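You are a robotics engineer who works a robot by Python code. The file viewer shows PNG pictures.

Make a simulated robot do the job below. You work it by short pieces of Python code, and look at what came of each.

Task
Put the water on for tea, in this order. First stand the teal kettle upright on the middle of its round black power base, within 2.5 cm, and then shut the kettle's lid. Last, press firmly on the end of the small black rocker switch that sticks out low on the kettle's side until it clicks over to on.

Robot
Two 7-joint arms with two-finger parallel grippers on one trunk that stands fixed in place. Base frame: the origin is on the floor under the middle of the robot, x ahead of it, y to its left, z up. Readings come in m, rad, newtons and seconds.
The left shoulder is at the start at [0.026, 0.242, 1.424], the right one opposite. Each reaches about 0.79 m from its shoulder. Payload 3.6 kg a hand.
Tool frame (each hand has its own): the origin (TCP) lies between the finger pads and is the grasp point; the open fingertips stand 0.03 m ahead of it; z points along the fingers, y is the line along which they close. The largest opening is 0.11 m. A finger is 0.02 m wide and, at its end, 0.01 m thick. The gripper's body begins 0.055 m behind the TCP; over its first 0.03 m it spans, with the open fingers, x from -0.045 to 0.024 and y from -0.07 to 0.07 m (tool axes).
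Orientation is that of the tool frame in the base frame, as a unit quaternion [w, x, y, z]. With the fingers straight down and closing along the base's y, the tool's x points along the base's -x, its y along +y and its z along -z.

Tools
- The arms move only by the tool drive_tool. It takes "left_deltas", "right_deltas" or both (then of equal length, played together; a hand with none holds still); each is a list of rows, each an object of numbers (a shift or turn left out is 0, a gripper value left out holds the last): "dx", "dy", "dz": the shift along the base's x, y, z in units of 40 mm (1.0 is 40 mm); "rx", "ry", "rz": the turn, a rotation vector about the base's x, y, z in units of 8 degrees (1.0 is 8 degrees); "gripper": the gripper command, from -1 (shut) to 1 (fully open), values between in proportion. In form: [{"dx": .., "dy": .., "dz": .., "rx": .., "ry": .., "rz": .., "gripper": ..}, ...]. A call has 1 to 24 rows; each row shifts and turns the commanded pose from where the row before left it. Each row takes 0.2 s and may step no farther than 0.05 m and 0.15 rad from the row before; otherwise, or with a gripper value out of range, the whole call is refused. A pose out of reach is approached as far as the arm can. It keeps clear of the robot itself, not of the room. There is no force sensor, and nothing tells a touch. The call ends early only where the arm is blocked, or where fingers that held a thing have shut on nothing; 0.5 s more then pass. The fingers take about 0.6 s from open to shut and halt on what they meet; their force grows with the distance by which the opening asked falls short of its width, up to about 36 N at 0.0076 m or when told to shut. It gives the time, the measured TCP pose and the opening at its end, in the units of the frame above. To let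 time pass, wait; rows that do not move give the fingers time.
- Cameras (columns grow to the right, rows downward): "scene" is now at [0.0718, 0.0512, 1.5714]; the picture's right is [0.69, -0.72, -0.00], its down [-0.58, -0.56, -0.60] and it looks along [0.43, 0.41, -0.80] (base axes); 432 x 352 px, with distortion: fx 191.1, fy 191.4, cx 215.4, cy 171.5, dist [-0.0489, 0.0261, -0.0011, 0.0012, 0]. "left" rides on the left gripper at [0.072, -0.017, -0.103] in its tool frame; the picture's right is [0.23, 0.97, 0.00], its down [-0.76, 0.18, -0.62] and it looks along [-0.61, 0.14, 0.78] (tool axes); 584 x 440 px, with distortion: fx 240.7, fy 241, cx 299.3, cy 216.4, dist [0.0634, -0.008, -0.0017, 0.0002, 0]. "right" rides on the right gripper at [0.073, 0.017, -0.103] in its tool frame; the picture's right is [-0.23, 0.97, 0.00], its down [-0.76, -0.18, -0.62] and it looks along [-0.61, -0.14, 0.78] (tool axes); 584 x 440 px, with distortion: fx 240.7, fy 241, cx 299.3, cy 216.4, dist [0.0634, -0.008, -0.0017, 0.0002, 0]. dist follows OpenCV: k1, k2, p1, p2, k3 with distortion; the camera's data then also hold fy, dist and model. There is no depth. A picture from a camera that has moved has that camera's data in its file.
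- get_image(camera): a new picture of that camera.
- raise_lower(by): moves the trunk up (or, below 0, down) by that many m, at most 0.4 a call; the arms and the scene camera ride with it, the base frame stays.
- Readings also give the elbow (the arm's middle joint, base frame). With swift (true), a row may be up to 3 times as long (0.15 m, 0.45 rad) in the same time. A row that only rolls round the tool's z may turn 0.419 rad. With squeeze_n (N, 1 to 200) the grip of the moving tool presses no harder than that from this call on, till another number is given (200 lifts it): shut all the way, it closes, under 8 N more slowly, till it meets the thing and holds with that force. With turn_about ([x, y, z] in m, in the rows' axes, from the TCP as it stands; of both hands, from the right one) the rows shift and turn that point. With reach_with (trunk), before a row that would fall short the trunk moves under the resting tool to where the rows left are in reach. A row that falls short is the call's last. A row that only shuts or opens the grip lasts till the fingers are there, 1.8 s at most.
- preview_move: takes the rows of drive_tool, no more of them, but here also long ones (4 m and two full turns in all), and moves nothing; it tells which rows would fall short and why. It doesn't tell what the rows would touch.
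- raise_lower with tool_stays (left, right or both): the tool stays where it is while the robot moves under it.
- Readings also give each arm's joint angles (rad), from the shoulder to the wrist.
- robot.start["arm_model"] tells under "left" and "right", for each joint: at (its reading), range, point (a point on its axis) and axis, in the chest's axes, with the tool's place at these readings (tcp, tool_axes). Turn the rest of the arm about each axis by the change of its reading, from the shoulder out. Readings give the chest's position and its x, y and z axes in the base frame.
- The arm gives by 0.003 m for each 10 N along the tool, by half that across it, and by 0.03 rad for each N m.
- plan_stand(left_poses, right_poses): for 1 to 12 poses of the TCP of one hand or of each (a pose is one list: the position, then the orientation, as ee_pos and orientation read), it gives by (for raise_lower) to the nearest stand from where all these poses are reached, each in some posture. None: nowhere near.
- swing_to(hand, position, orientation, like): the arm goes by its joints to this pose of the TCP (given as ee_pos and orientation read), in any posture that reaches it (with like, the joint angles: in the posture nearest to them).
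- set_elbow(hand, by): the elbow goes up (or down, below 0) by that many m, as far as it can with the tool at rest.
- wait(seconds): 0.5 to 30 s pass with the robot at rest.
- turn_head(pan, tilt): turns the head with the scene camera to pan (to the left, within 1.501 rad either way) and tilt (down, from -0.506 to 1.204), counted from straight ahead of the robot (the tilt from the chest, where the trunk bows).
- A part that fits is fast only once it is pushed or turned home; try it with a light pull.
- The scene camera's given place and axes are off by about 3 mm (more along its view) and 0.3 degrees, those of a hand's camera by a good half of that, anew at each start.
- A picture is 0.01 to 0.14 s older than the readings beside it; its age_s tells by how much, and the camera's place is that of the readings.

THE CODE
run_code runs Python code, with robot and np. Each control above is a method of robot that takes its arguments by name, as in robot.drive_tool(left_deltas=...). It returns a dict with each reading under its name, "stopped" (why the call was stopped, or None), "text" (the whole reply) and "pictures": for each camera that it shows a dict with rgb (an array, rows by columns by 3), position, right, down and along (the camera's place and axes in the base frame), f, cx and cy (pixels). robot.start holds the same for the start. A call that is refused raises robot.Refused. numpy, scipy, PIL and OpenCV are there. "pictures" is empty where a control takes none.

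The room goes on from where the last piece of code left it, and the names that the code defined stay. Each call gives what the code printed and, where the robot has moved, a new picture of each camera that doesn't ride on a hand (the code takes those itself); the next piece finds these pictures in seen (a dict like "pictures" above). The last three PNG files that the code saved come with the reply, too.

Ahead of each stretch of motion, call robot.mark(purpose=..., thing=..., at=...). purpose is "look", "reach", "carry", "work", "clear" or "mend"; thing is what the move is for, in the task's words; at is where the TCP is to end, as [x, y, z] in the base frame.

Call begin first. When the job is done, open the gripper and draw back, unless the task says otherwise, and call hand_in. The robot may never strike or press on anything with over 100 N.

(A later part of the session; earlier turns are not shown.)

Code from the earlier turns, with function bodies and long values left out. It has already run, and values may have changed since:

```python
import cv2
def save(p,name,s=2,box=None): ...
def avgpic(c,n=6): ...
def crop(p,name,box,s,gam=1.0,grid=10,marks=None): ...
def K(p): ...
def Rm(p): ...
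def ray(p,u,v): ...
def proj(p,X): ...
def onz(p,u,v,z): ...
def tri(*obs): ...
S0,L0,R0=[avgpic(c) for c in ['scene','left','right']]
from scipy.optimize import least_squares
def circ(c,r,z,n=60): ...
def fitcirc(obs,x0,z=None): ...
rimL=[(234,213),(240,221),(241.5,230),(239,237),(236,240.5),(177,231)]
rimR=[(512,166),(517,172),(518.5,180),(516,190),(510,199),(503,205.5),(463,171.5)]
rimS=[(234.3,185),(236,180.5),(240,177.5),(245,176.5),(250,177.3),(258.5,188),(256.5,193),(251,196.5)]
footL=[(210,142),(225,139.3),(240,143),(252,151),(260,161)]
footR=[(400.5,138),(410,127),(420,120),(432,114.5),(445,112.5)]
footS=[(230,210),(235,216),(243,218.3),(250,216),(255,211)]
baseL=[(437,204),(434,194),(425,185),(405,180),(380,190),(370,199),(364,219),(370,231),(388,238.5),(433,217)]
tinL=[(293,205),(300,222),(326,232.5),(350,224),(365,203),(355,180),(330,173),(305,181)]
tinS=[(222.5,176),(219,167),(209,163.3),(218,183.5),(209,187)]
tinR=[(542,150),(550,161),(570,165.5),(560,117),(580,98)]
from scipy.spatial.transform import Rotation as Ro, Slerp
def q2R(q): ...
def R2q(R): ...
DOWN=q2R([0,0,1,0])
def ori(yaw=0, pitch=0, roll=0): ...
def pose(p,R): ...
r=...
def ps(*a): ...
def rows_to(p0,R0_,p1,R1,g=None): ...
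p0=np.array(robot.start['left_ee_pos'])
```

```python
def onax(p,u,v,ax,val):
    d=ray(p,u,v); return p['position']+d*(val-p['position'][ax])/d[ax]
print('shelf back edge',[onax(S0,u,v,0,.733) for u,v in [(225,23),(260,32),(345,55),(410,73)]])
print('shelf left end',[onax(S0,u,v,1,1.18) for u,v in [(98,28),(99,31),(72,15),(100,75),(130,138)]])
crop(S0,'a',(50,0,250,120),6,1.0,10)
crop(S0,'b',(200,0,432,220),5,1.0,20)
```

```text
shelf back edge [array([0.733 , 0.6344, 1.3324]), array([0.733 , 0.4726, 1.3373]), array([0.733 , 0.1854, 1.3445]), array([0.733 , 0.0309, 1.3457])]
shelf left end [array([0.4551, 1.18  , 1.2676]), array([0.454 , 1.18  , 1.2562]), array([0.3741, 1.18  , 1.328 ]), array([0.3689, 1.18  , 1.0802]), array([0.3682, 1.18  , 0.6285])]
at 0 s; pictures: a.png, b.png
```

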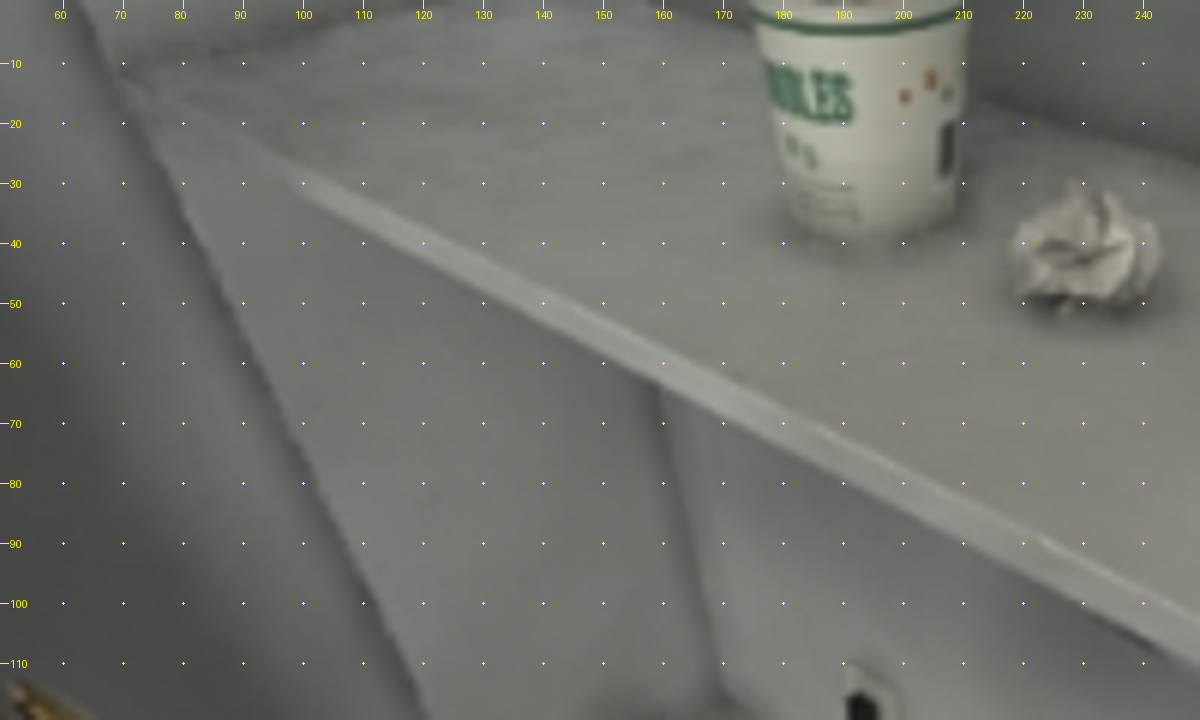

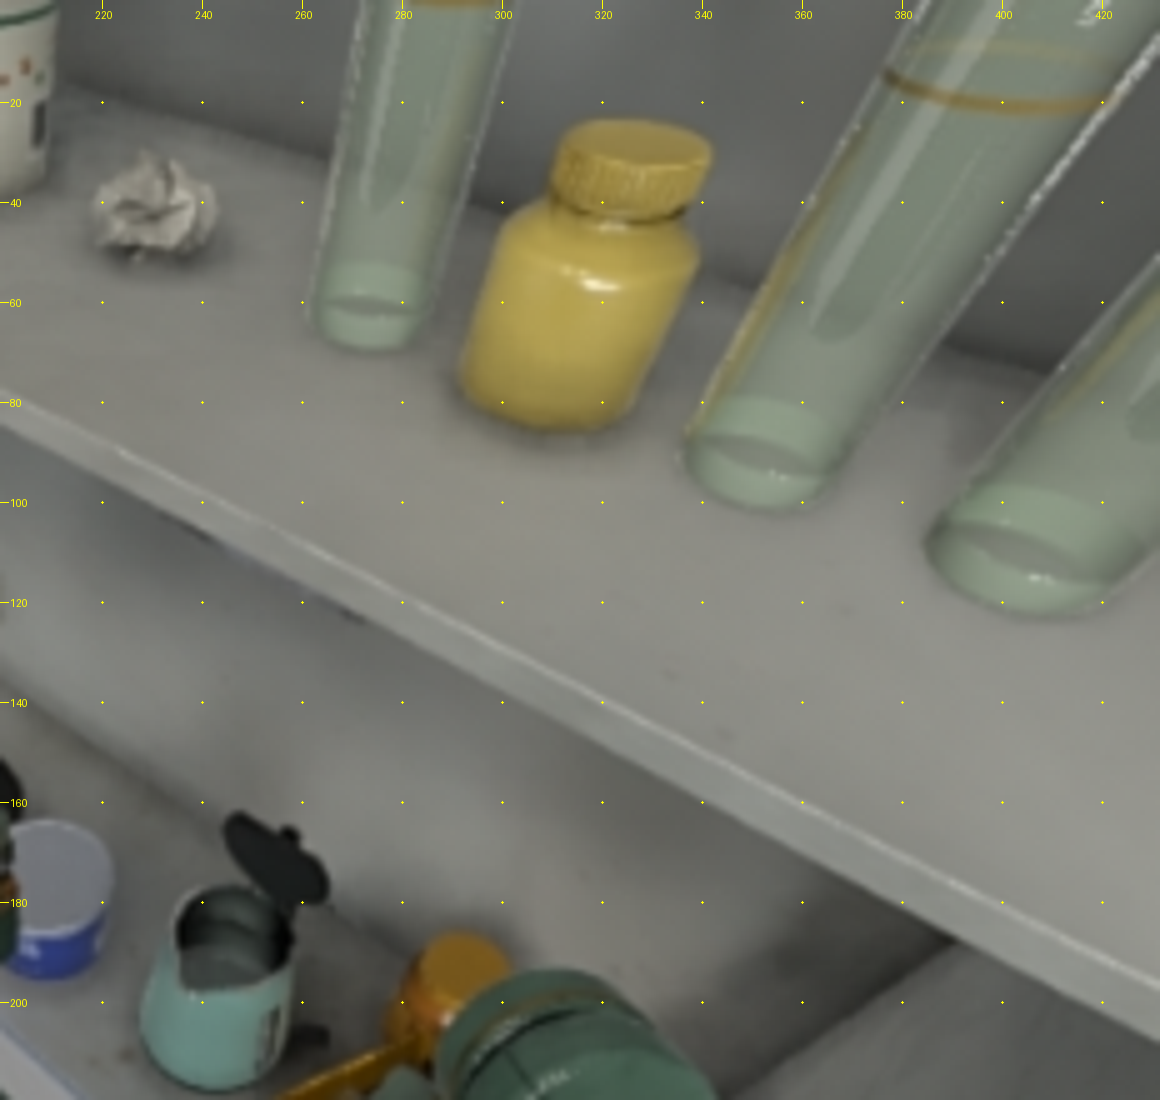

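```python
print('pillar foot',[onz(R0,u,v,0) for u,v in [(190,97),(162,110),(230,116)]])
print('robot base',[onz(R0,u,v,0.1) for u,v in [(240,23),(210,10),(320,2)]])
for z in (0,.5,.9,1.2): print('white',z,onz(L0,545,18,z),onz(L0,495,0,z),onz(S0,0,78,z),onz(S0,30,112,z))
ST=dict(robot.start)
def cur(h='left'): return np.array(ST[h+'_ee_pos']),q2R(ST[h+'_orientation'])
def path(p0,R0_,wps,step=0.035,astep=0.11,n=None,ease=True):
    """smooth path through waypoints [(p,R,g)], returns rows"""
    from scipy.interpolate import PchipInterpolator
    P=np.array([p0]+[w[0] for w in wps],float); Rs=[R0_]+[w[1] for w in wps]
    L=[max(np.linalg.norm(P[i+1]-P[i])/step,(Rs[i+1]*Rs[i].inv()).magnitude()/astep,1e-3) for i in range(len(wps))]
    s=np.r_[0,np.cumsum(L)]
    if n is None: n=int(np.ceil(s[-1]))+(2 if ease else 0)
    w=np.ones(n)
    if ease and n>=4: w[0]=w[-1]=.35; w[1]=w[-2]=.75
    t=np.clip(np.r_[0,np.cumsum(w)]/w.sum()*s[-1],0,s[-1])
    pp=PchipInterpolator(s,P)(t); rr=Slerp(s,Ro.concatenate(Rs))(t)
    rows=[]
    for i in range(n):
        k=min(np.searchsorted(s,t[i+1]-1e-9)-1,len(wps)-1)
        g=wps[k][2] if len(wps[k])>2 else None
        rows.append(rows_to(pp[i],rr[i],pp[i+1],rr[i+1],g))
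    return rows
def show(r):
    ST.update({k:v for k,v in r.items() if k not in('pictures','text')}); print(r['text'])
RG=ori(-15,0,-7)
pl,Rl=cur(); pr,Rr=cur('right')
rl=path(pl,Rl,[([.475,.24,.945],RG)],n=11)
rr=path(pr,Rr,[([.24,-.14,1.03],Rr),([.19,-.27,.98],Rr)],n=11)
print(robot.preview_move(left_deltas=rl,right_deltas=rr)['text'])
```

```text
pillar foot [array([ 0.3629, -0.4902,  0.    ]), array([ 0.3848, -0.6378,  0.    ]), array([ 0.4717, -0.3543,  0.    ])]
robot base [array([ 0.1854, -0.1658,  0.1   ]), array([ 0.1353, -0.2485,  0.1   ]), array([0.1965, 0.1046, 0.1   ])]
white 0 [0.039  1.1974 0.    ] [0.0318 0.9988 0.    ] [-0.1626  4.7182  0.    ] [-0.1189  3.3913  0.    ]
white 0.5 [0.1139 0.8289 0.5   ] [0.1099 0.7185 0.5   ] [-0.088   3.2332  0.5   ] [-0.0582  2.3285  0.5   ]
white 0.9 [0.1738 0.5341 0.9   ] [0.1724 0.4943 0.9   ] [-0.0283  2.0452  0.9   ] [-0.0097  1.4783  0.9   ]
white 1.2 [0.2188 0.313  1.2   ] [0.2192 0.3261 1.2   ] [0.0164 1.1543 1.2   ] [0.0267 0.8406 1.2   ]
every row is in reach
at 0 s; pictures: scene
```

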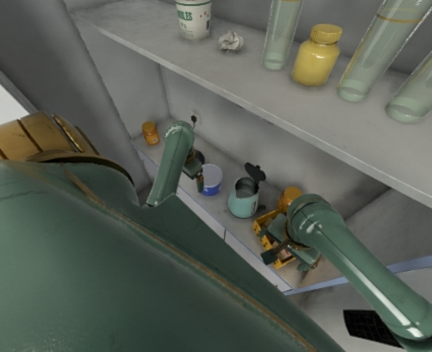

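```python
robot.mark(purpose='reach',thing='teal kettle',at=[.475,.24,.945])
show(robot.drive_tool(left_deltas=rl,right_deltas=rr))
L1=avgpic('left'); S1=avgpic('scene')
crop(L1,'a',(0,0,584,300),2.2,0.7,20)
crop(S1,'b',(160,105,290,225),9,0.7,10)
```

```text
clock: 2.7
left_ee_pos: [0.475, 0.2405, 0.9465]
left_orientation: [-0.008, 0.131, 0.989, -0.062]
left_grip_width: 0.1098
left_joint angles: [0.483, 0.072, -0.042, 1.126, 0.853, -1.981, 0.4]
left_elbow: [0.1921, 0.2617, 1.1569]
right_ee_pos: [0.1901, -0.2691, 0.9802]
right_orientation: [0.0, 0.001, 1.0, -0.001]
right_grip_width: 0.1102
right_joint angles: [0.278, 1.14, -1.215, 2.285, 1.051, -1.517, 1.641]
right_elbow: [0.075, -0.5142, 1.2798]
left joints allow a turn about the tool's z of: [3.491, -2.618]
right joints allow a turn about the tool's z of: [1.396, -5.061]
trunk travel left (down, up): [-0.538, 0.226]
chest position: [0.007, 0.0013, 1.4241]
chest axes: [[0.9998, 0.0001, -0.0178], [-0.0001, 1.0, 0.0001], [0.0178, -0.0001, 0.9998]]
head pan, tilt: [0.764, 0.934]
at 3 s; pictures: scene, a.png, b.png
```

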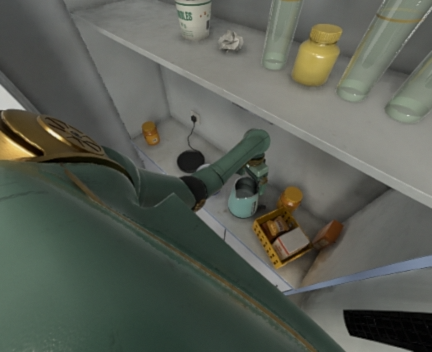

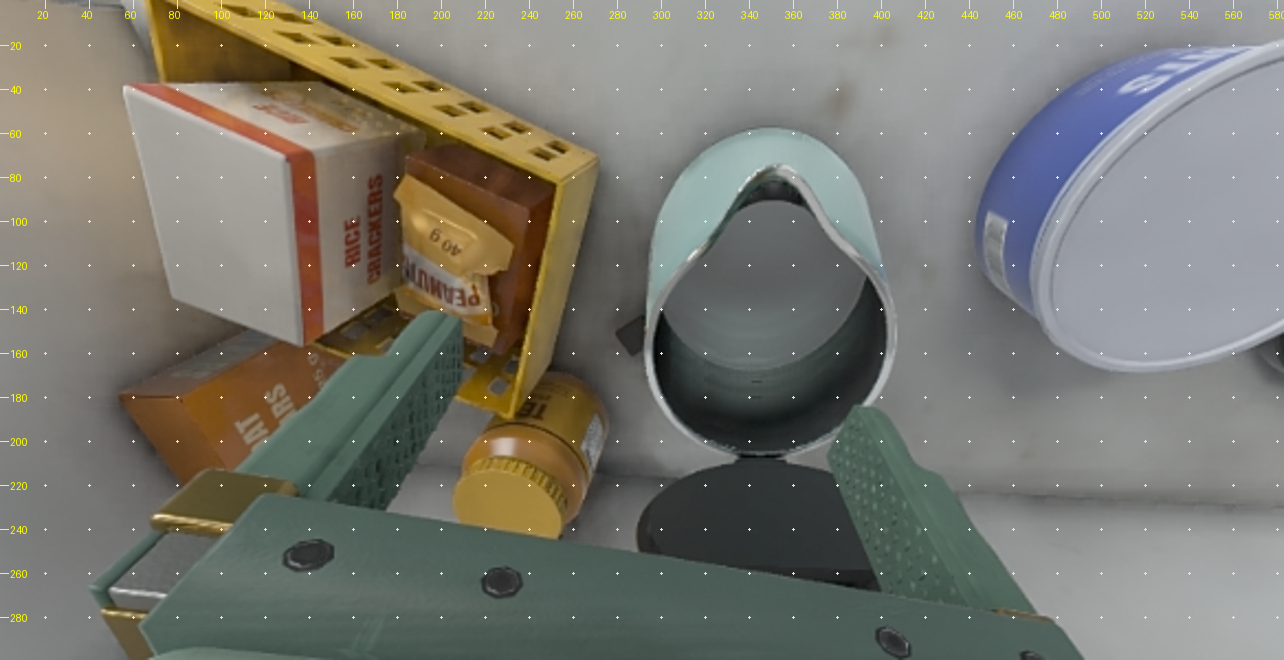

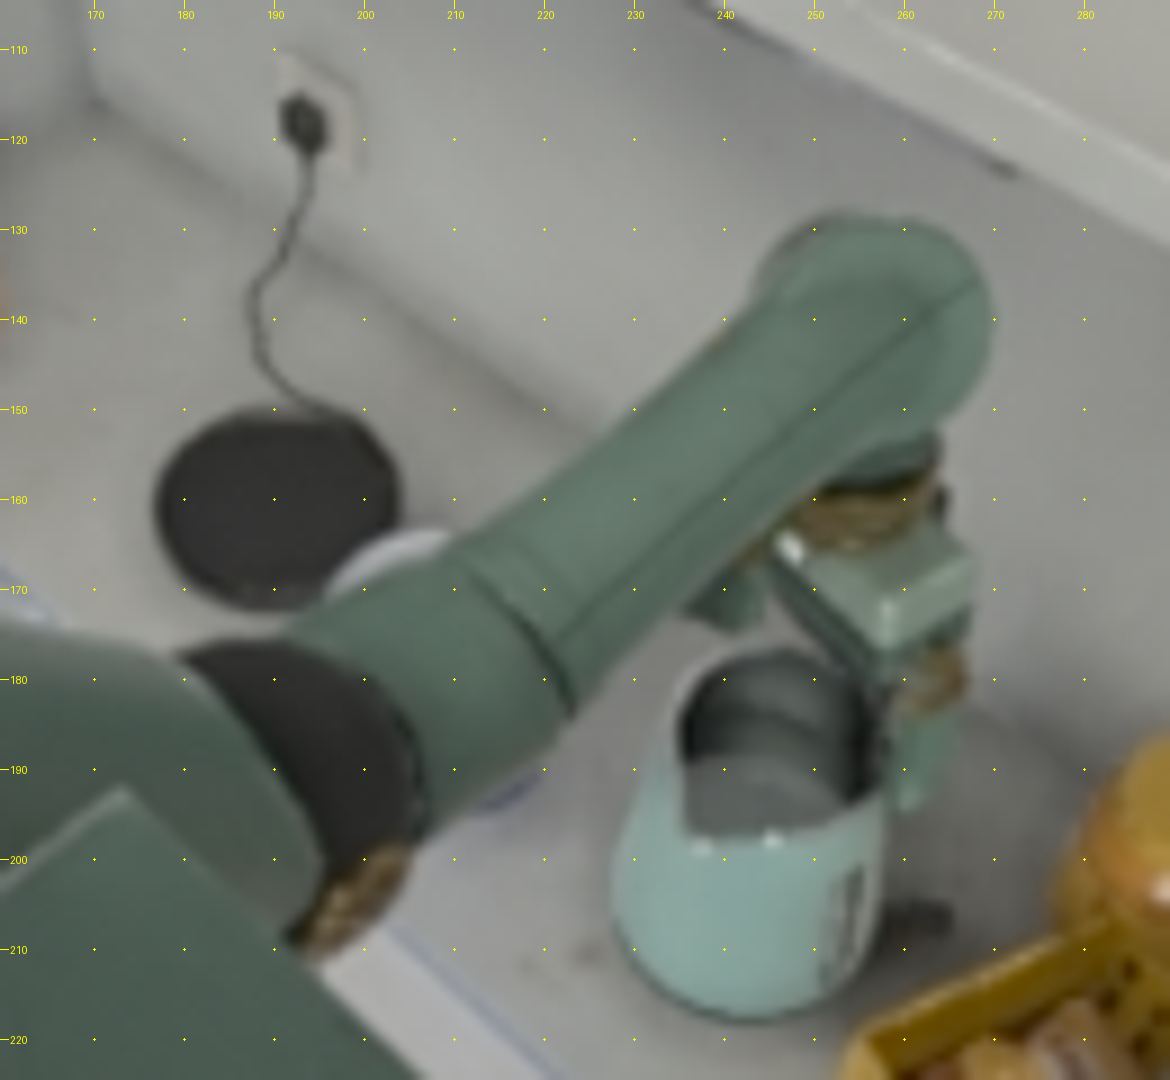

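```python
rimL1=[(313,117),(300,132),(293,150),(293.5,170),(303,190),(325,204.5),(370,205),(400,176),(406,152),(403,133),(392,115)]
x,e=fitcirc([(L0,rimL),(R0,rimR),(L1,rimL1)],[.5,.27,.05,.8]); print(x,e)
print('spout',tri((L0,205,187),(R0,487,151.5),(L1,352,75)))
print('switch',tri((R0,382.5,183.5),(L1,279,150.5)),tri((R0,388,189.5),(L1,287,160.5)))
baseS=[(176.7,161),(179,154.5),(186,150.2),(200,152.3),(204,159),(181,169.5),(189,172.5),(195,171.5)]
print(fitcirc([(L0,baseL),(S1,baseS)],[.5,.7,.09,.62]))
print(fitcirc([(S1,baseS)],[.5,.7,.09],.622))
crop(L1,'a',(260,40,430,270),5,0.7,10,[(circ(x,x[2],x[3]),'red')])
```

```text
[0.5137 0.2736 0.0591 0.805 ] [ 0.2  1.   0.  -1.5 -2.6 -3.7  0.8  0.3  0.1  0.7  1.3  1.2  0.9 -0.2
  0.2  0.5  0.5  1.1  0.1  2.5 -0.7 -1.5 -1.1 -0. ]
spout (array([0.4338, 0.2709, 0.8048]), [array([-0.2,  0.5]), array([-0.7, -0. ]), array([ 1.1, -0.9])])
switch (array([0.5689, 0.1623, 0.6345]), [array([-0.1,  0.2]), array([ 0.1, -0.3])]) (array([0.5882, 0.1755, 0.6358]), [array([ 0.1, -0.2]), array([-0.1,  0.2])])
(array([0.5391, 0.7245, 0.0955, 0.6032]), array([-3.3, -3.6, -0.1,  7.5,  5.1,  4.3, -0.7, -1.3, -0. , -2.5, -3.6,
        5.1,  8.1,  0.4, -6.3, -5.4, -1.2, -2.5]))
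(array([0.5314, 0.7158, 0.0929]), array([-4.8,  1.7,  4.1, -0.7, -4. , -2.7,  3.5,  2.8]))
at 3 s; pictures: a.png
```

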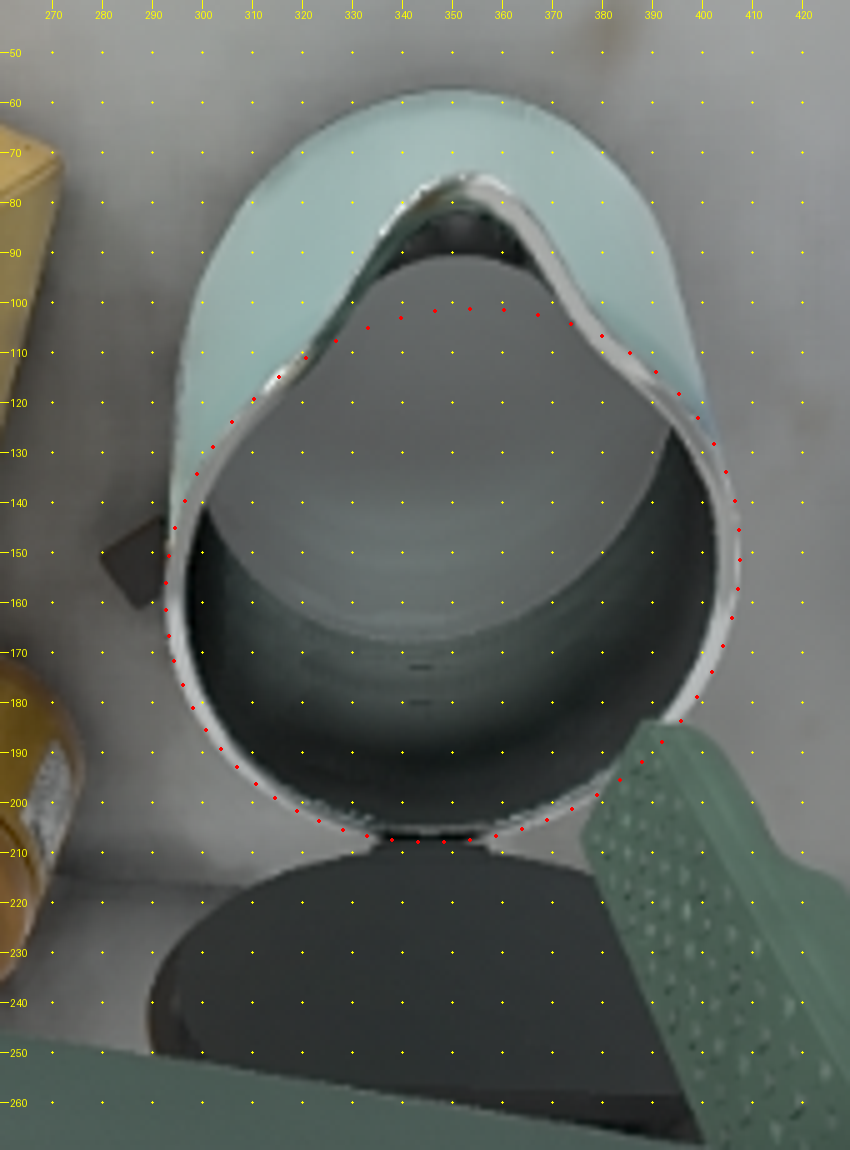

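```python
wat=[(333,95),(350,90.3),(368,95),(394,125),(388,143),(370,160),(342,168),(315,160),(301,141)]
for z in (.66,.68,.70): print(z,fitcirc([(L1,wat)],[.5,.27,.07],z))
robot.mark(purpose='reach',thing='teal kettle',at=[.475,.24,.945])
show(robot.raise_lower(by=-0.38,tool_stays='left'))
```

```text
0.66 (array([0.5321, 0.2774, 0.064 ]), array([-3.5, -2.6, -3.1,  7.3,  4. , -3.7, -7.1,  0.5,  8.2]))
0.68 (array([0.5255, 0.2763, 0.0607]), array([-3.3, -2.5, -3. ,  7. ,  3.8, -3.5, -6.7,  0.5,  7.8]))
0.7 (array([0.5189, 0.2751, 0.0574]), array([-3.1, -2.4, -2.8,  6.6,  3.6, -3.3, -6.3,  0.5,  7.4]))
clock: 4.7
left_ee_pos: [0.4743, 0.24, 0.9458]
left_orientation: [-0.007, 0.13, 0.99, -0.062]
left_grip_width: 0.1098
left_joint angles: [0.52, -0.087, 0.169, 1.497, 1.058, -2.641, 0.71]
left_elbow: [0.205, 0.2178, 1.061]
left hand out of reach, approached as far as the arm can: row 1
right_ee_pos: [0.1916, -0.2711, 0.8792]
right_orientation: [0.0, 0.001, 1.0, -0.001]
right_grip_width: 0.1102
right_joint angles: [0.253, 1.15, -1.185, 2.311, 1.016, -1.52, 1.651]
right_elbow: [0.0794, -0.5155, 1.1753]
trunk travel left (down, up): [-0.436, 0.327]
chest position: [0.0203, -0.0001, 1.3226]
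chest axes: [[0.9986, 0.0, -0.0537], [0.0, 1.0, 0.0002], [0.0537, -0.0002, 0.9986]]
head pan, tilt: [0.764, 0.934]
at 5 s; pictures: scene
```

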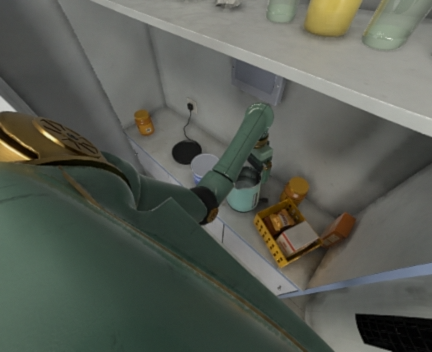

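```python
S2=avgpic('scene')
crop(S2,'a',(160,45,320,215),7,0.7,10)
AM=robot.start['arm_model']['left']
AX=np.array(AM['axis']);AX/=np.linalg.norm(AX,axis=1)[:,None];PT=np.array(AM['point']);AT=np.array(AM['at']);RNG=np.array(AM['range'])
def fk(q,ch=None):
    if ch is None: ch=(np.array(ST['chest position']),np.array(ST['chest axes']).T)
    R=np.eye(3);t=np.zeros(3);pts=[]
    for i in range(7):
        pts.append(R@PT[i]+t)
        Ri=cv2.Rodrigues(AX[i]*(q[i]-AT[i]))[0]; ti=PT[i]-Ri@PT[i]
        t=R@ti+t;R=R@Ri
    p=R@np.array(AM['tcp'])+t;T=R@np.array(AM['tool_axes']).T
    return ch[1]@p+ch[0],ch[1]@T,np.array(pts)@ch[1].T+ch[0]
q=np.array(ST['left_joint angles']);p,T,pts=fk(q);print(p,R2q(Ro.from_matrix(T)),pts)
def ik(p,R,q0,ch=None,ez=None):
    def res(q):
        a,T,pts=fk(q,ch)
        r=[*(10*(a-p)),*(2*(Ro.from_matrix(T)*R.inv()).as_rotvec()),*(0.01*(q-q0))]
        if ez is not None: r.append(0.5*(pts[3][2]-ez))
        return r
    s=least_squares(res,np.clip(q0,RNG[:,0]+.051,RNG[:,1]-.051),bounds=(RNG[:,0]+.05,RNG[:,1]-.05))
    a,T,pts=fk(s.x,ch); return s.x,round(np.linalg.norm(a-p),4),pts[3]
pl,Rl=cur();qq=q
for ez in (1.06,1.1,1.15,1.2,1.25,1.3):
    qq,e,el=ik(pl,Rl,qq,ez=ez);print(ez,qq,e,el)
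```

```text
[0.4752 0.2399 0.9461] [-0.007156757793660906, 0.13073397431194053, 0.9894991690654235, -0.06122747093686278] [[0.0399 0.1734 1.3219]
 [0.0399 0.2415 1.3219]
 [0.0818 0.2333 1.2386]
 [0.2056 0.2193 1.0569]
 [0.3013 0.2312 1.0636]
 [0.481  0.2627 1.1347]
 [0.4793 0.2561 1.0801]]
1.06 [ 0.5239 -0.1235  0.2131  1.501   0.9978 -2.6361  0.6633] 0.0 [0.206  0.2093 1.0582]
1.1 [ 0.6135 -0.3514  0.5169  1.5007  0.5001 -2.4727  0.2608] 0.0 [0.2196 0.1477 1.083 ]
1.15 [ 0.6141 -0.3514  0.5175  1.4999  0.4997 -2.4728  0.2606] 0.0001 [0.2198 0.1477 1.0831]
1.2 [ 0.6147 -0.3514  0.5181  1.4992  0.4993 -2.4729  0.2605] 0.0002 [0.2199 0.1477 1.0832]
1.25 [ 0.6154 -0.3514  0.5186  1.4984  0.499  -2.473   0.2604] 0.0003 [0.2201 0.1477 1.0833]
1.3 [ 0.616  -0.3514  0.5192  1.4977  0.4986 -2.4731  0.2603] 0.0004 [0.2202 0.1478 1.0834]
at 5 s; pictures: a.png
```

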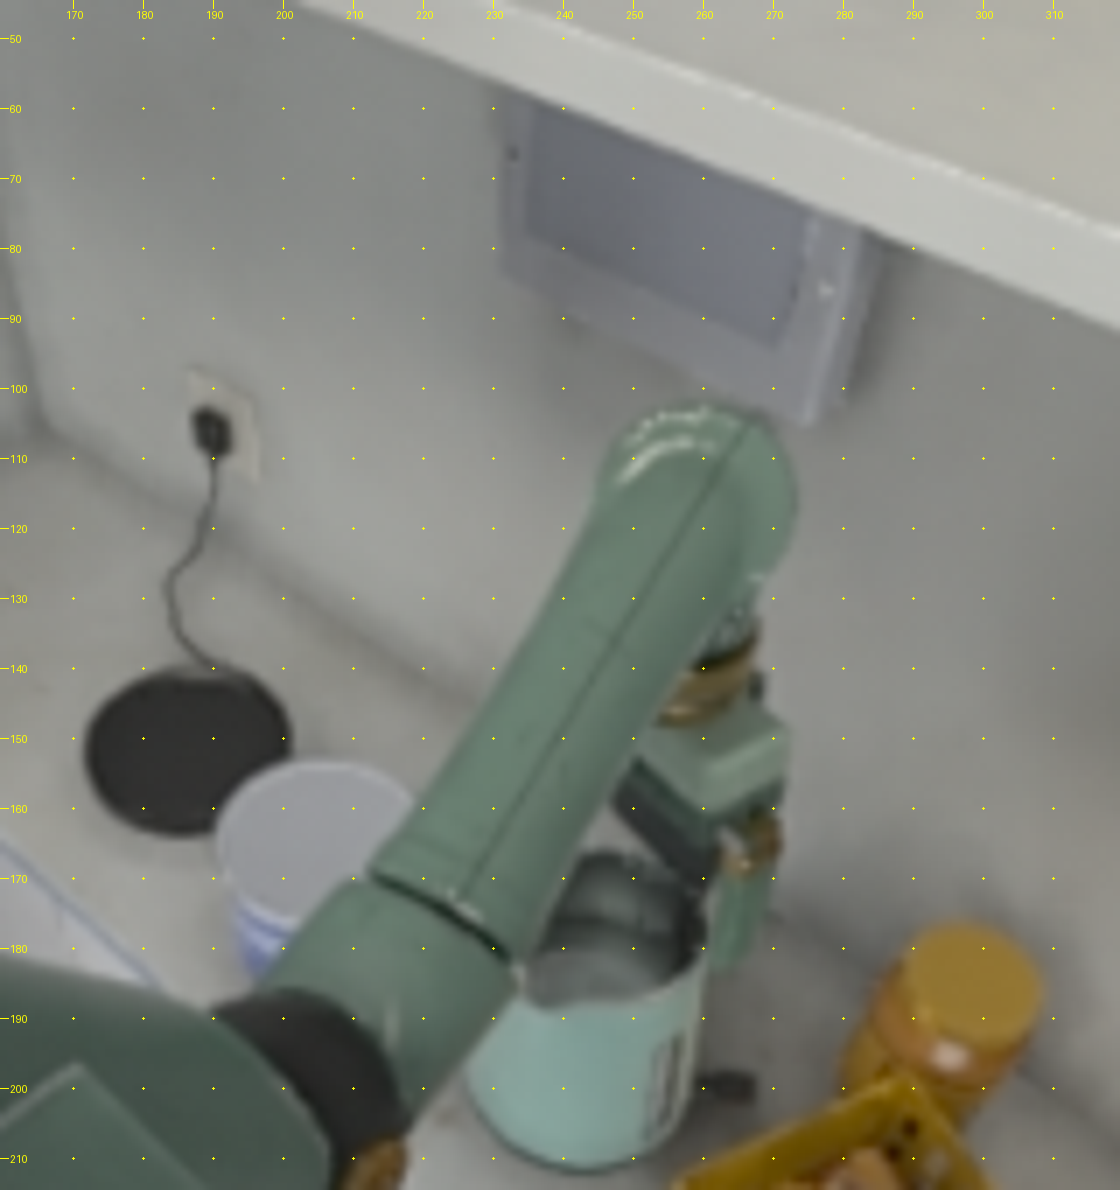

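```python
def chest(x,z,pitch): return (np.array([x,0,z]),Ro.from_euler('y',pitch).as_matrix())
KC=np.array([.513,.2737]); BC=np.array([.527,.711])
def radial(phi): return np.array([np.cos(np.radians(phi)),np.sin(np.radians(phi)),0])
RG=ori(-15,0,-7); zt=RG.apply([0,0,1])
rimpt=np.r_[KC,.805]+.0568*radial(-105)
PG=rimpt+zt*.028; PPRE=rimpt-zt*.065
print(PG,PPRE)
for q0 in ([.6,.9,-1.0,1.3,1.9,-1.6,1.0],[.6,.9,-1.0,1.3,-0.5,1.6,-1.0],[.6,.9,-1.0,1.3,-2,1.6,-2.0]):
    qq,e,el=ik(PPRE,RG,np.array(q0),ez=1.22);print('pre',qq,e,el)
    for ch,ez in [(chest(.04,1.22,.11),1.18),(chest(.07,1.12,.19),1.13),(chest(.11,1.02,.3),1.08),(chest(.15,.92,.41),1.04)]:
        qq,e,el=ik(PPRE,RG,qq,ch,ez);print('  low',qq,e,el)
    for d in ([0,0,0],[0,0,.15],[0,.22,.15],[0,.38,.15],[.014,.437,.1],[.014,.437,.02]):
        qq,e,el=ik(PG+d,RG,qq,ch,1.04);print('  carry',qq,e,el)
```

```text
[0.4974 0.2155 0.7772] [0.5003 0.2265 0.8695]
pre [ 1.2595  0.5444 -1.8605  1.1469  1.9016 -1.1323  0.6527] 0.0 [0.2998 0.3791 1.2137]
  low [ 1.5687  0.7117 -1.9237  1.5243  1.9675 -1.2687  0.8826] 0.0 [0.311  0.4245 1.1797]
  low [ 1.8598  0.8431 -1.8902  1.7909  2.1096 -1.474   1.071 ] 0.0 [0.3174 0.456  1.1301]
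  low [ 2.2308  0.9312 -1.8772  1.9738  2.3581 -1.671   1.2316] 0.0 [0.3272 0.4752 1.0798]
  low [ 2.6962  0.9421 -1.9518  2.0237  2.6905 -1.8258  1.3174] 0.0 [0.3304 0.4779 1.0391]
  carry [ 2.6856  0.8848 -2.2328  2.142   2.3916 -1.4171  1.1778] 0.0 [0.344  0.4683 1.0384]
  carry [ 2.76    0.896  -1.8678  1.9581  2.8123 -1.9361  1.3988] 0.0053 [0.3284 0.4677 1.0588]
  carry [ 2.9171  1.3048 -2.0605  1.734   2.8123 -2.3613  1.0722] 0.0147 [0.2426 0.5358 0.9905]
  carry [ 2.9171  1.2817 -2.1385  1.1445  2.8123 -2.615   0.6566] 0.0086 [0.2476 0.5336 0.9939]
  carry [ 2.858   1.1294 -2.5156  0.7776  2.8083 -2.2797  0.0893] 0.0 [0.2815 0.5163 1.0118]
  carry [ 2.7758  1.2461 -2.5156  0.9392  2.6257 -2.0176 -0.0084] 0.0001 [0.2662 0.5318 0.9786]
pre [ 1.2779  0.5395 -1.8971  1.147   1.9213 -1.1104  0.645 ] 0.0 [0.3019 0.3779 1.2174]
  low [ 1.5697  0.7114 -1.9253  1.5243  1.9681 -1.2676  0.8821] 0.0 [0.3111 0.4245 1.1799]
  low [ 1.8598  0.8431 -1.8903  1.7909  2.1096 -1.474   1.0709] 0.0 [0.3174 0.456  1.1301]
  low [ 2.2308  0.9312 -1.8772  1.9738  2.3581 -1.671   1.2316] 0.0 [0.3272 0.4752 1.0798]
  low [ 2.6962  0.9421 -1.9518  2.0237  2.6905 -1.8258  1.3174] 0.0 [0.3304 0.4779 1.0391]
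  carry [ 2.6856  0.8848 -2.2328  2.142   2.3916 -1.4171  1.1778] 0.0 [0.344  0.4683 1.0384]
  carry [ 2.76    0.896  -1.8678  1.9581  2.8123 -1.9361  1.3988] 0.0053 [0.3284 0.4677 1.0588]
  carry [ 2.9171  1.3048 -2.0605  1.734   2.8123 -2.3613  1.0722] 0.0147 [0.2426 0.5358 0.9905]
  carry [ 2.9171  1.2817 -2.1385  1.1445  2.8123 -2.615   0.6566] 0.0086 [0.2476 0.5336 0.9939]
  carry [ 2.858   1.1294 -2.5156  0.7776  2.8083 -2.2797  0.0893] 0.0 [0.2815 0.5163 1.0118]
  carry [ 2.7758  1.2461 -2.5156  0.9392  2.6257 -2.0176 -0.0084] 0.0001 [0.2662 0.5318 0.9786]
pre [ 1.4402  0.4865 -2.2192  1.2132 -1.5898  0.887  -2.952 ] 0.0041 [0.3185 0.3667 1.252 ]
  low [ 1.6062  0.7006 -1.9826  1.5251 -1.8329  1.2278 -2.952 ] 0.0 [0.3138 0.4222 1.1874]
  low [ 1.8613  0.8431 -1.8923  1.7911 -1.883   1.4726 -2.9226] 0.0 [0.3174 0.456  1.1304]
  low [ 2.2292  0.9318 -1.8752  1.974  -1.795   1.6724 -2.9206] 0.0 [0.3272 0.4753 1.0795]
  low [ 2.7269  0.936  -1.9881  2.033  -1.5792  1.7937 -2.952 ] 0.0015 [0.3279 0.4769 1.044 ]
  carry [ 2.687   0.8844 -2.2347  2.1422 -1.5588  1.4158 -2.7739] 0.0 [0.3438 0.4683 1.0387]
  carry [ 2.757   0.8896 -1.8541  1.9624 -1.5759  1.9473 -2.952 ] 0.0067 [0.3296 0.4662 1.0596]
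  carry [ 2.9171  1.3285 -2.0427  2.0399 -1.9383  2.0237 -2.952 ] 0.0781 [0.2383 0.5382 0.9853]
  carry [ 2.9171  1.4803 -2.123   1.8374 -2.2149  1.9064 -2.952 ] 0.1242 [0.2119 0.5501 0.9461]
  carry [ 2.9171  1.3263 -2.4995  1.6134 -2.2404  1.6118 -2.952 ] 0.1285 [0.2419 0.54   0.9732]
  carry [ 2.825   1.4258 -2.5156  1.6752 -2.294   1.5061 -2.952 ] 0.1052 [0.2271 0.5478 0.9432]
at 5 s; pictures: none, as the robot has not moved
```

```python
def ikm(p,R,q0,ch=None):
    # posture with good margin to the limits
    def res(q):
        a,T,pts=fk(q,ch)
        m=np.minimum(q-RNG[:,0],RNG[:,1]-q)
        return [*(30*(a-p)),*(6*(Ro.from_matrix(T)*R.inv()).as_rotvec()),*(0.01*(q-q0)),*(0.3*np.maximum(0,.5-m)**2)]
    s=least_squares(res,np.clip(q0,RNG[:,0]+.011,RNG[:,1]-.011),bounds=(RNG[:,0]+.01,RNG[:,1]-.01),max_nfev=60)
    a,T,pts=fk(s.x,ch); return s.x,round(np.linalg.norm(a-p),4),pts[3],round(np.min(np.minimum(s.x-RNG[:,0],RNG[:,1]-s.x)),2)
for pitch in (10,18):
  R=ori(0,pitch,-7); P=np.r_[KC,.777]+.060*radial(-90)
  for ch in (chest(.11,1.02,.3),chest(.13,.97,.35),chest(.15,.92,.41)):
    qq=np.array([2.5,.9,-1.9,2,2.5,-1.7,1.2]);print(pitch,ch[0])
    for d in ([0,0,.145],[0,.22,.145],[0,.39,.145],[.014,.437,.1],[.014,.437,.02]):
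        qq,e,el,m=ikm(P+d,R,qq,ch);print('  ',np.round(qq,2),e,el,m)
```

```text
10 [0.11 0.   1.02]
   [ 2.46  0.91 -1.97  2.04  2.27 -1.54  1.52] 0.0 [0.3119 0.4717 1.1228] 0.47
   [ 2.48  1.37 -1.98  1.79  2.35 -1.85  1.  ] 0.0 [0.2083 0.5419 1.0561] 0.48
   [ 2.42  1.37 -1.95  1.19  2.41 -1.97  0.48] 0.0 [0.2089 0.5423 1.0513] 0.46
   [ 2.22  1.28 -1.91  0.88  2.41 -1.83  0.18] 0.0 [0.2421 0.5322 1.0448] 0.45
   [ 2.01  1.28 -1.93  0.89  2.39 -1.56  0.02] 0.0 [0.2439 0.533  1.0206] 0.47
10 [0.13 0.   0.97]
   [ 2.53  0.94 -1.81  2.05  2.44 -1.75  1.63] 0.0 [0.3223 0.4771 1.0756] 0.42
   [ 2.52  1.39 -1.79  1.79  2.52 -2.1   1.17] 0.0 [0.2228 0.5429 1.0068] 0.34
   [ 2.41  1.39 -1.68  1.2   2.49 -2.27  0.68] 0.0 [0.2242 0.5434 1.0008] 0.37
   [ 2.27  1.32 -1.68  0.94  2.39 -2.09  0.35] 0.0 [0.2475 0.5371 0.9966] 0.47
   [ 2.1   1.38 -1.73  1.01  2.32 -1.78  0.19] 0.0 [0.2362 0.5422 0.9744] 0.54
10 [0.15 0.   0.92]
   [ 2.6   0.94 -1.64  2.03  2.63 -1.96  1.77] 0.0 [0.3382 0.4768 1.0306] 0.24
   [ 2.64  1.37 -1.69  1.77  2.73 -2.35  1.35] 0.0 [0.2423 0.5413 0.966 ] 0.13
   [ 2.64  1.37 -1.69  1.17  2.67 -2.54  0.87] 0.0 [0.2429 0.5413 0.9653] 0.2
   [ 2.4   1.33 -1.55  0.94  2.46 -2.36  0.53] 0.0 [0.2624 0.5374 0.9551] 0.4
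   [ 2.23  1.43 -1.61  1.07  2.35 -2.01  0.34] 0.0 [0.2397 0.5462 0.9293] 0.51
18 [0.11 0.   1.02]
   [ 2.44  0.96 -1.94  2.15  2.09 -1.49  1.61] 0.0 [0.303  0.4822 1.1145] 0.36
   [ 2.46  1.46 -1.93  1.89  2.21 -1.72  0.98] 0.0 [0.1868 0.5484 1.0411] 0.51
   [ 2.44  1.47 -1.92  1.31  2.3  -1.82  0.43] 0.0 [0.1826 0.5495 1.037 ] 0.53
   [ 2.28  1.39 -1.95  1.04  2.34 -1.65  0.14] 0.0 [0.2101 0.5433 1.038 ] 0.52
   [ 2.09  1.38 -2.01  1.04  2.35 -1.37 -0.03] 0.0 [0.2133 0.5433 1.0207] 0.51
18 [0.13 0.   0.97]
   [ 2.52  0.99 -1.78  2.16  2.28 -1.68  1.69] 0.0 [0.3131 0.4864 1.0694] 0.35
   [ 2.5   1.47 -1.74  1.9   2.37 -1.96  1.11] 0.0 [0.2025 0.5489 0.9931] 0.47
   [ 2.48  1.48 -1.72  1.32  2.39 -2.07  0.59] 0.0 [0.1983 0.5499 0.9896] 0.48
   [ 2.36  1.43 -1.76  1.08  2.33 -1.89  0.29] 0.0 [0.2167 0.5464 0.9893] 0.53
   [ 2.21  1.47 -1.85  1.14  2.28 -1.58  0.12] 0.0 [0.2065 0.5494 0.9721] 0.58
18 [0.15 0.   0.92]
   [ 2.56  0.99 -1.56  2.13  2.48 -1.92  1.82] 0.0 [0.333  0.4856 1.0197] 0.38
   [ 2.54  1.44 -1.55  1.87  2.57 -2.21  1.28] 0.0 [0.2256 0.5474 0.9495] 0.29
   [ 2.5   1.46 -1.5   1.29  2.52 -2.37  0.78] 0.0 [0.2226 0.5483 0.9462] 0.34
   [ 2.39  1.43 -1.52  1.08  2.38 -2.16  0.45] 0.0 [0.2341 0.5465 0.9425] 0.48
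   [ 2.25  1.52 -1.63  1.19  2.29 -1.82  0.27] 0.0 [0.2109 0.5519 0.9223] 0.57
at 5 s; pictures: none, as the robot has not moved
```

```python
mk=[(circ(KC,r,z,90),'red') for r,z in [(.0585,.805),(.0655,.755),(.0725,.705),(.0795,.655),(.08,.625)]]
crop(L0,'a',(160,120,290,250),7,0.7,10,mk)
crop(R0,'b',(380,100,530,220),7,0.7,10,mk)
RG=ori(-5,12,-7.5); zt=RG.apply([0,0,1])
PG=np.r_[KC,.777]+.0605*radial(-95); PPRE=PG-zt*.115
print(PG,PPRE)
qT,e,el=ik(PPRE,RG,np.array([1.2,.6,-1.8,1.3,1.9,-1.2,.7]),ez=1.22);print(qT,e,el)
q=np.array(ST['left_joint angles'])
for t in np.linspace(0,1,9):
    p,T,pts=fk(q+(qT-q)*t);print(p,T[:,2],T[:,1],pts[3])
```

```text
[0.5077 0.2134 0.777 ] [0.4852 0.2301 0.8885]
[ 1.2299  0.7388 -1.8053  1.5046  1.456  -0.9652  1.1061] 0.0 [0.268  0.4305 1.2196]
[0.4752 0.2399 0.9461] [-0.0302 -0.1193 -0.9925] [ 0.2579  0.9583 -0.123 ] [0.2056 0.2193 1.0569]
[0.5242 0.2002 0.9923] [ 0.1421 -0.1193 -0.9827] [ 0.3044  0.9499 -0.0712] [0.2291 0.2443 1.0721]
[0.5501 0.1587 1.0222] [ 0.2583 -0.138  -0.9562] [ 0.3513  0.9354 -0.0401] [0.2487 0.2694 1.0899]
[0.5582 0.1245 1.0313] [ 0.3195 -0.1629 -0.9336] [ 0.3906  0.9202 -0.0269] [0.2641 0.295  1.1095]
[0.5543 0.1051 1.0203] [ 0.3348 -0.1819 -0.9247] [ 0.4107  0.9112 -0.0305] [0.2749 0.3211 1.1305]
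[0.5433 0.1057 0.9938] [ 0.3174 -0.188  -0.9296] [ 0.3997  0.9154 -0.0486] [0.281  0.348  1.1525]
[0.528  0.1282 0.9587] [ 0.2805 -0.1807 -0.9428] [ 0.3464  0.935  -0.0761] [0.2821 0.3755 1.1749]
[0.5089 0.171  0.9217] [ 0.2364 -0.1644 -0.9577] [ 0.2428  0.9643 -0.1057] [0.2778 0.4031 1.1975]
[0.4852 0.2301 0.8885] [ 0.196  -0.1453 -0.9699] [ 0.0864  0.9877 -0.1305] [0.268  0.4305 1.2196]
at 5 s; pictures: a.png, b.png
```

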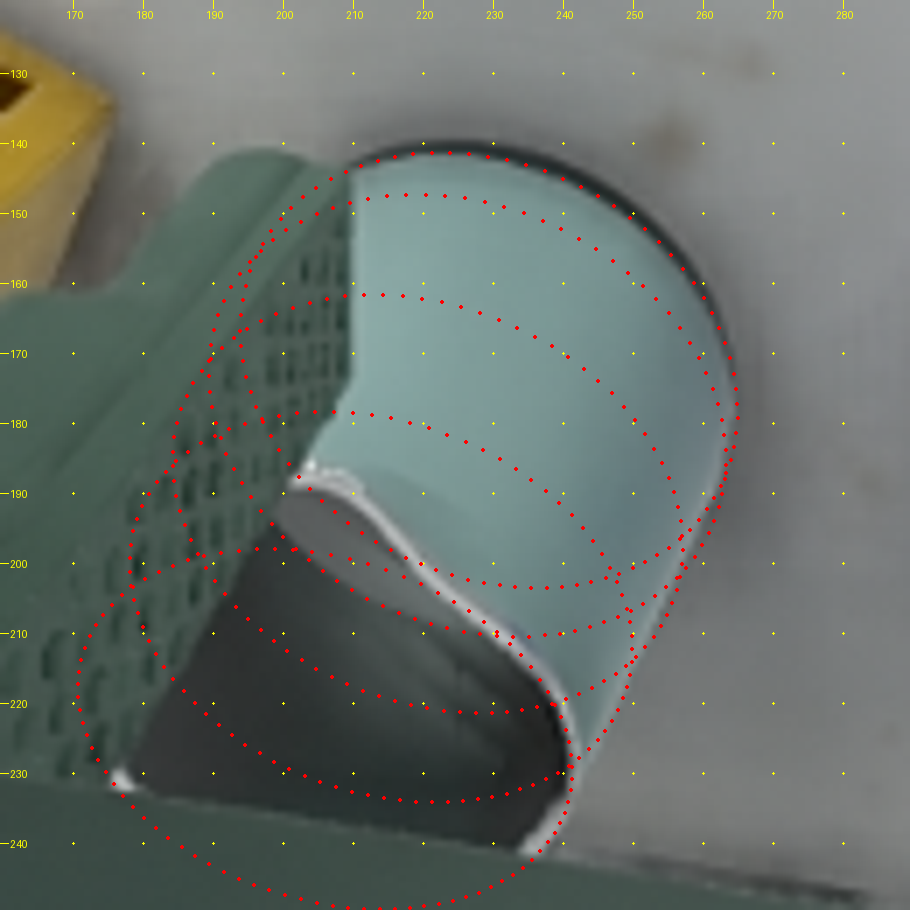

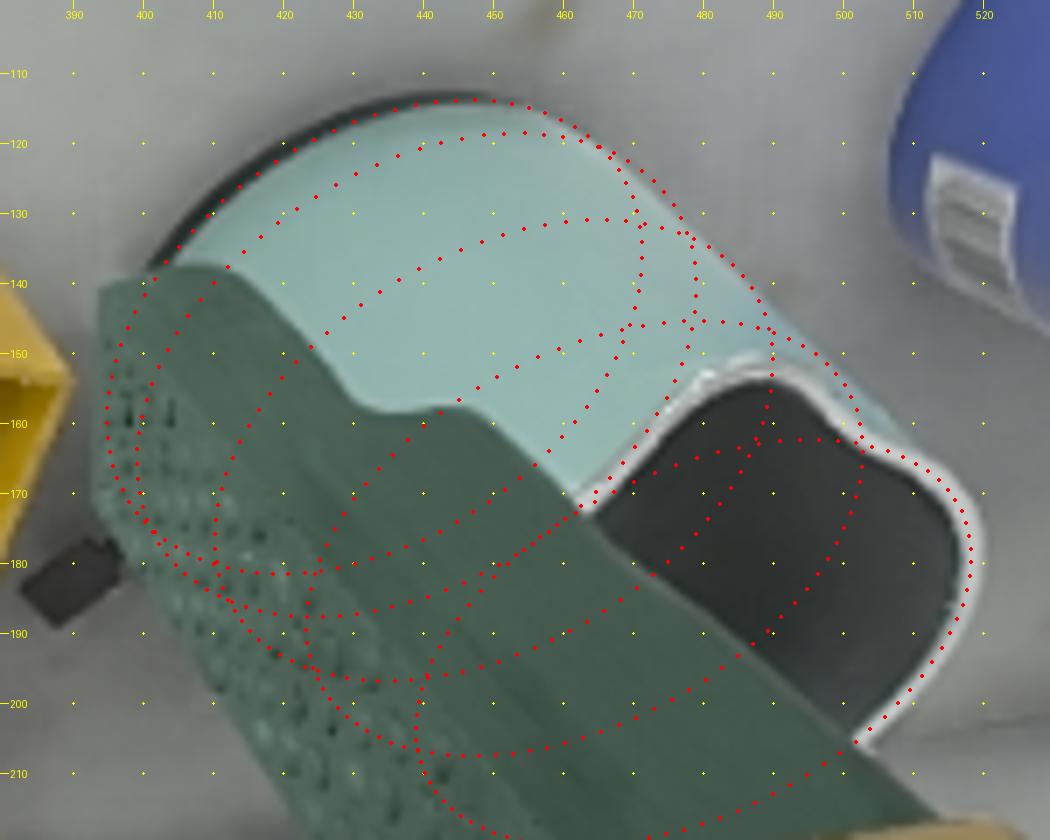

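```python
pl,Rl=cur()
rows=path(pl,Rl,[(PPRE,RG,-0.15)],n=4)
robot.mark(purpose='reach',thing='teal kettle',at=PPRE.tolist())
show(robot.drive_tool(left_deltas=rows))
L2=avgpic('left')
crop(L2,'a',(150,0,500,290),3.5,0.7,20,[(circ(KC,.0585,.805,90),'red')])
```

```text
clock: 6.1
left_ee_pos: [0.4858, 0.2291, 0.8878]
left_orientation: [0.102, 0.038, 0.992, -0.066]
left_grip_width: 0.0468
left_joint angles: [0.361, 0.037, 0.005, 1.497, 0.817, -1.962, 0.578]
left_elbow: [0.1623, 0.2556, 1.0337]
right_ee_pos: [0.1916, -0.2711, 0.8789]
right_orientation: [0.0, 0.001, 1.0, -0.001]
right_grip_width: 0.1102
right_joint angles: [0.253, 1.15, -1.185, 2.309, 1.016, -1.518, 1.651]
right_elbow: [0.0818, -0.5134, 1.1728]
left joints allow a turn about the tool's z of: [4.014, -1.047]
trunk travel left (down, up): [-0.436, 0.327]
chest position: [0.0202, -0.0, 1.3229]
chest axes: [[0.9986, 0.0, -0.0535], [0.0, 1.0, 0.0001], [0.0535, -0.0001, 0.9986]]
head pan, tilt: [0.764, 0.934]
at 6 s; pictures: scene, a.png
```

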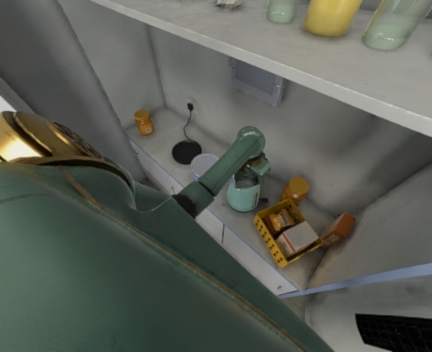

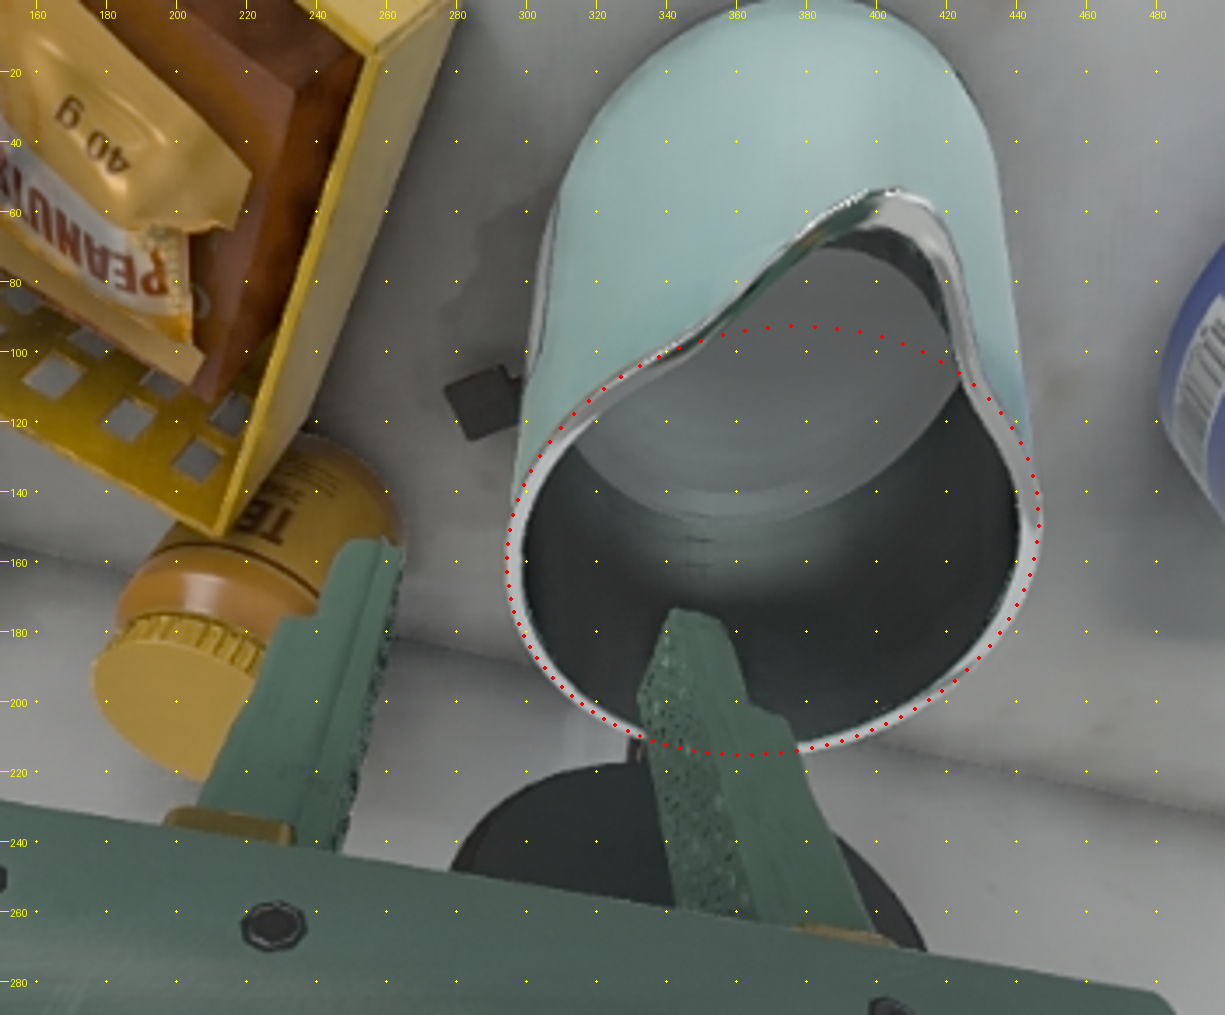

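```python
robot.mark(purpose='reach',thing='teal kettle',at=PPRE.tolist())
show(robot.set_elbow(hand='left',by=0.19))
```

```text
clock: 8.6
left_ee_pos: [0.4855, 0.2296, 0.8878]
left_orientation: [0.101, 0.037, 0.992, -0.067]
left_grip_width: 0.0468
left_joint angles: [1.216, 0.735, -1.784, 1.497, 1.454, -0.983, 1.101]
left_elbow: [0.2666, 0.4293, 1.218]
right_ee_pos: [0.1915, -0.2708, 0.8788]
right_orientation: [0.0, 0.001, 1.0, -0.001]
right_grip_width: 0.1102
right_joint angles: [0.253, 1.15, -1.185, 2.309, 1.016, -1.518, 1.651]
right_elbow: [0.0818, -0.5134, 1.1728]
trunk travel left (down, up): [-0.436, 0.327]
chest position: [0.02, 0.0003, 1.3228]
chest axes: [[0.9986, 0.0001, -0.0534], [-0.0001, 1.0, -0.0001], [0.0534, 0.0001, 0.9986]]
head pan, tilt: [0.764, 0.934]
at 9 s; pictures: scene
```

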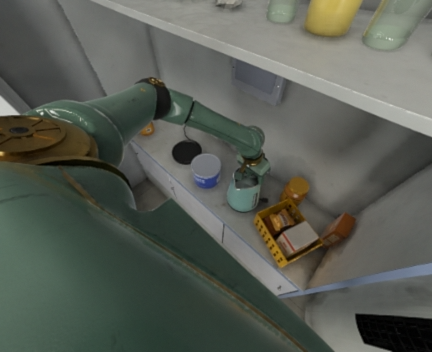

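```python
S3=avgpic('scene')
robot.mark(purpose='reach',thing='teal kettle',at=PPRE.tolist())
show(robot.raise_lower(by=-0.33,tool_stays='left'))
S4=avgpic('scene')
crop(S4,'a',(0,0,432,260),3,0.7,20)
```

```text
clock: 14.1
left_ee_pos: [0.486, 0.2295, 0.8882]
left_orientation: [0.101, 0.038, 0.992, -0.068]
left_grip_width: 0.0468
left_joint angles: [2.215, 1.108, -1.555, 2.257, 2.258, -1.789, 1.644]
left_elbow: [0.3119, 0.5125, 1.0308]
right_ee_pos: [0.1904, -0.27, 0.5487]
right_orientation: [0.0, 0.001, 1.0, -0.001]
right_grip_width: 0.1102
right_joint angles: [-0.058, 1.189, -0.918, 2.473, 0.62, -1.494, 1.716]
right_elbow: [0.1071, -0.5232, 0.8534]
trunk travel left (down, up): [-0.106, 0.657]
chest position: [0.1331, 0.0002, 0.9941]
chest axes: [[0.9298, 0.0, -0.3681], [0.0, 1.0, 0.0], [0.3681, 0.0, 0.9298]]
head pan, tilt: [0.764, 0.934]
at 14 s; pictures: scene, a.png
```

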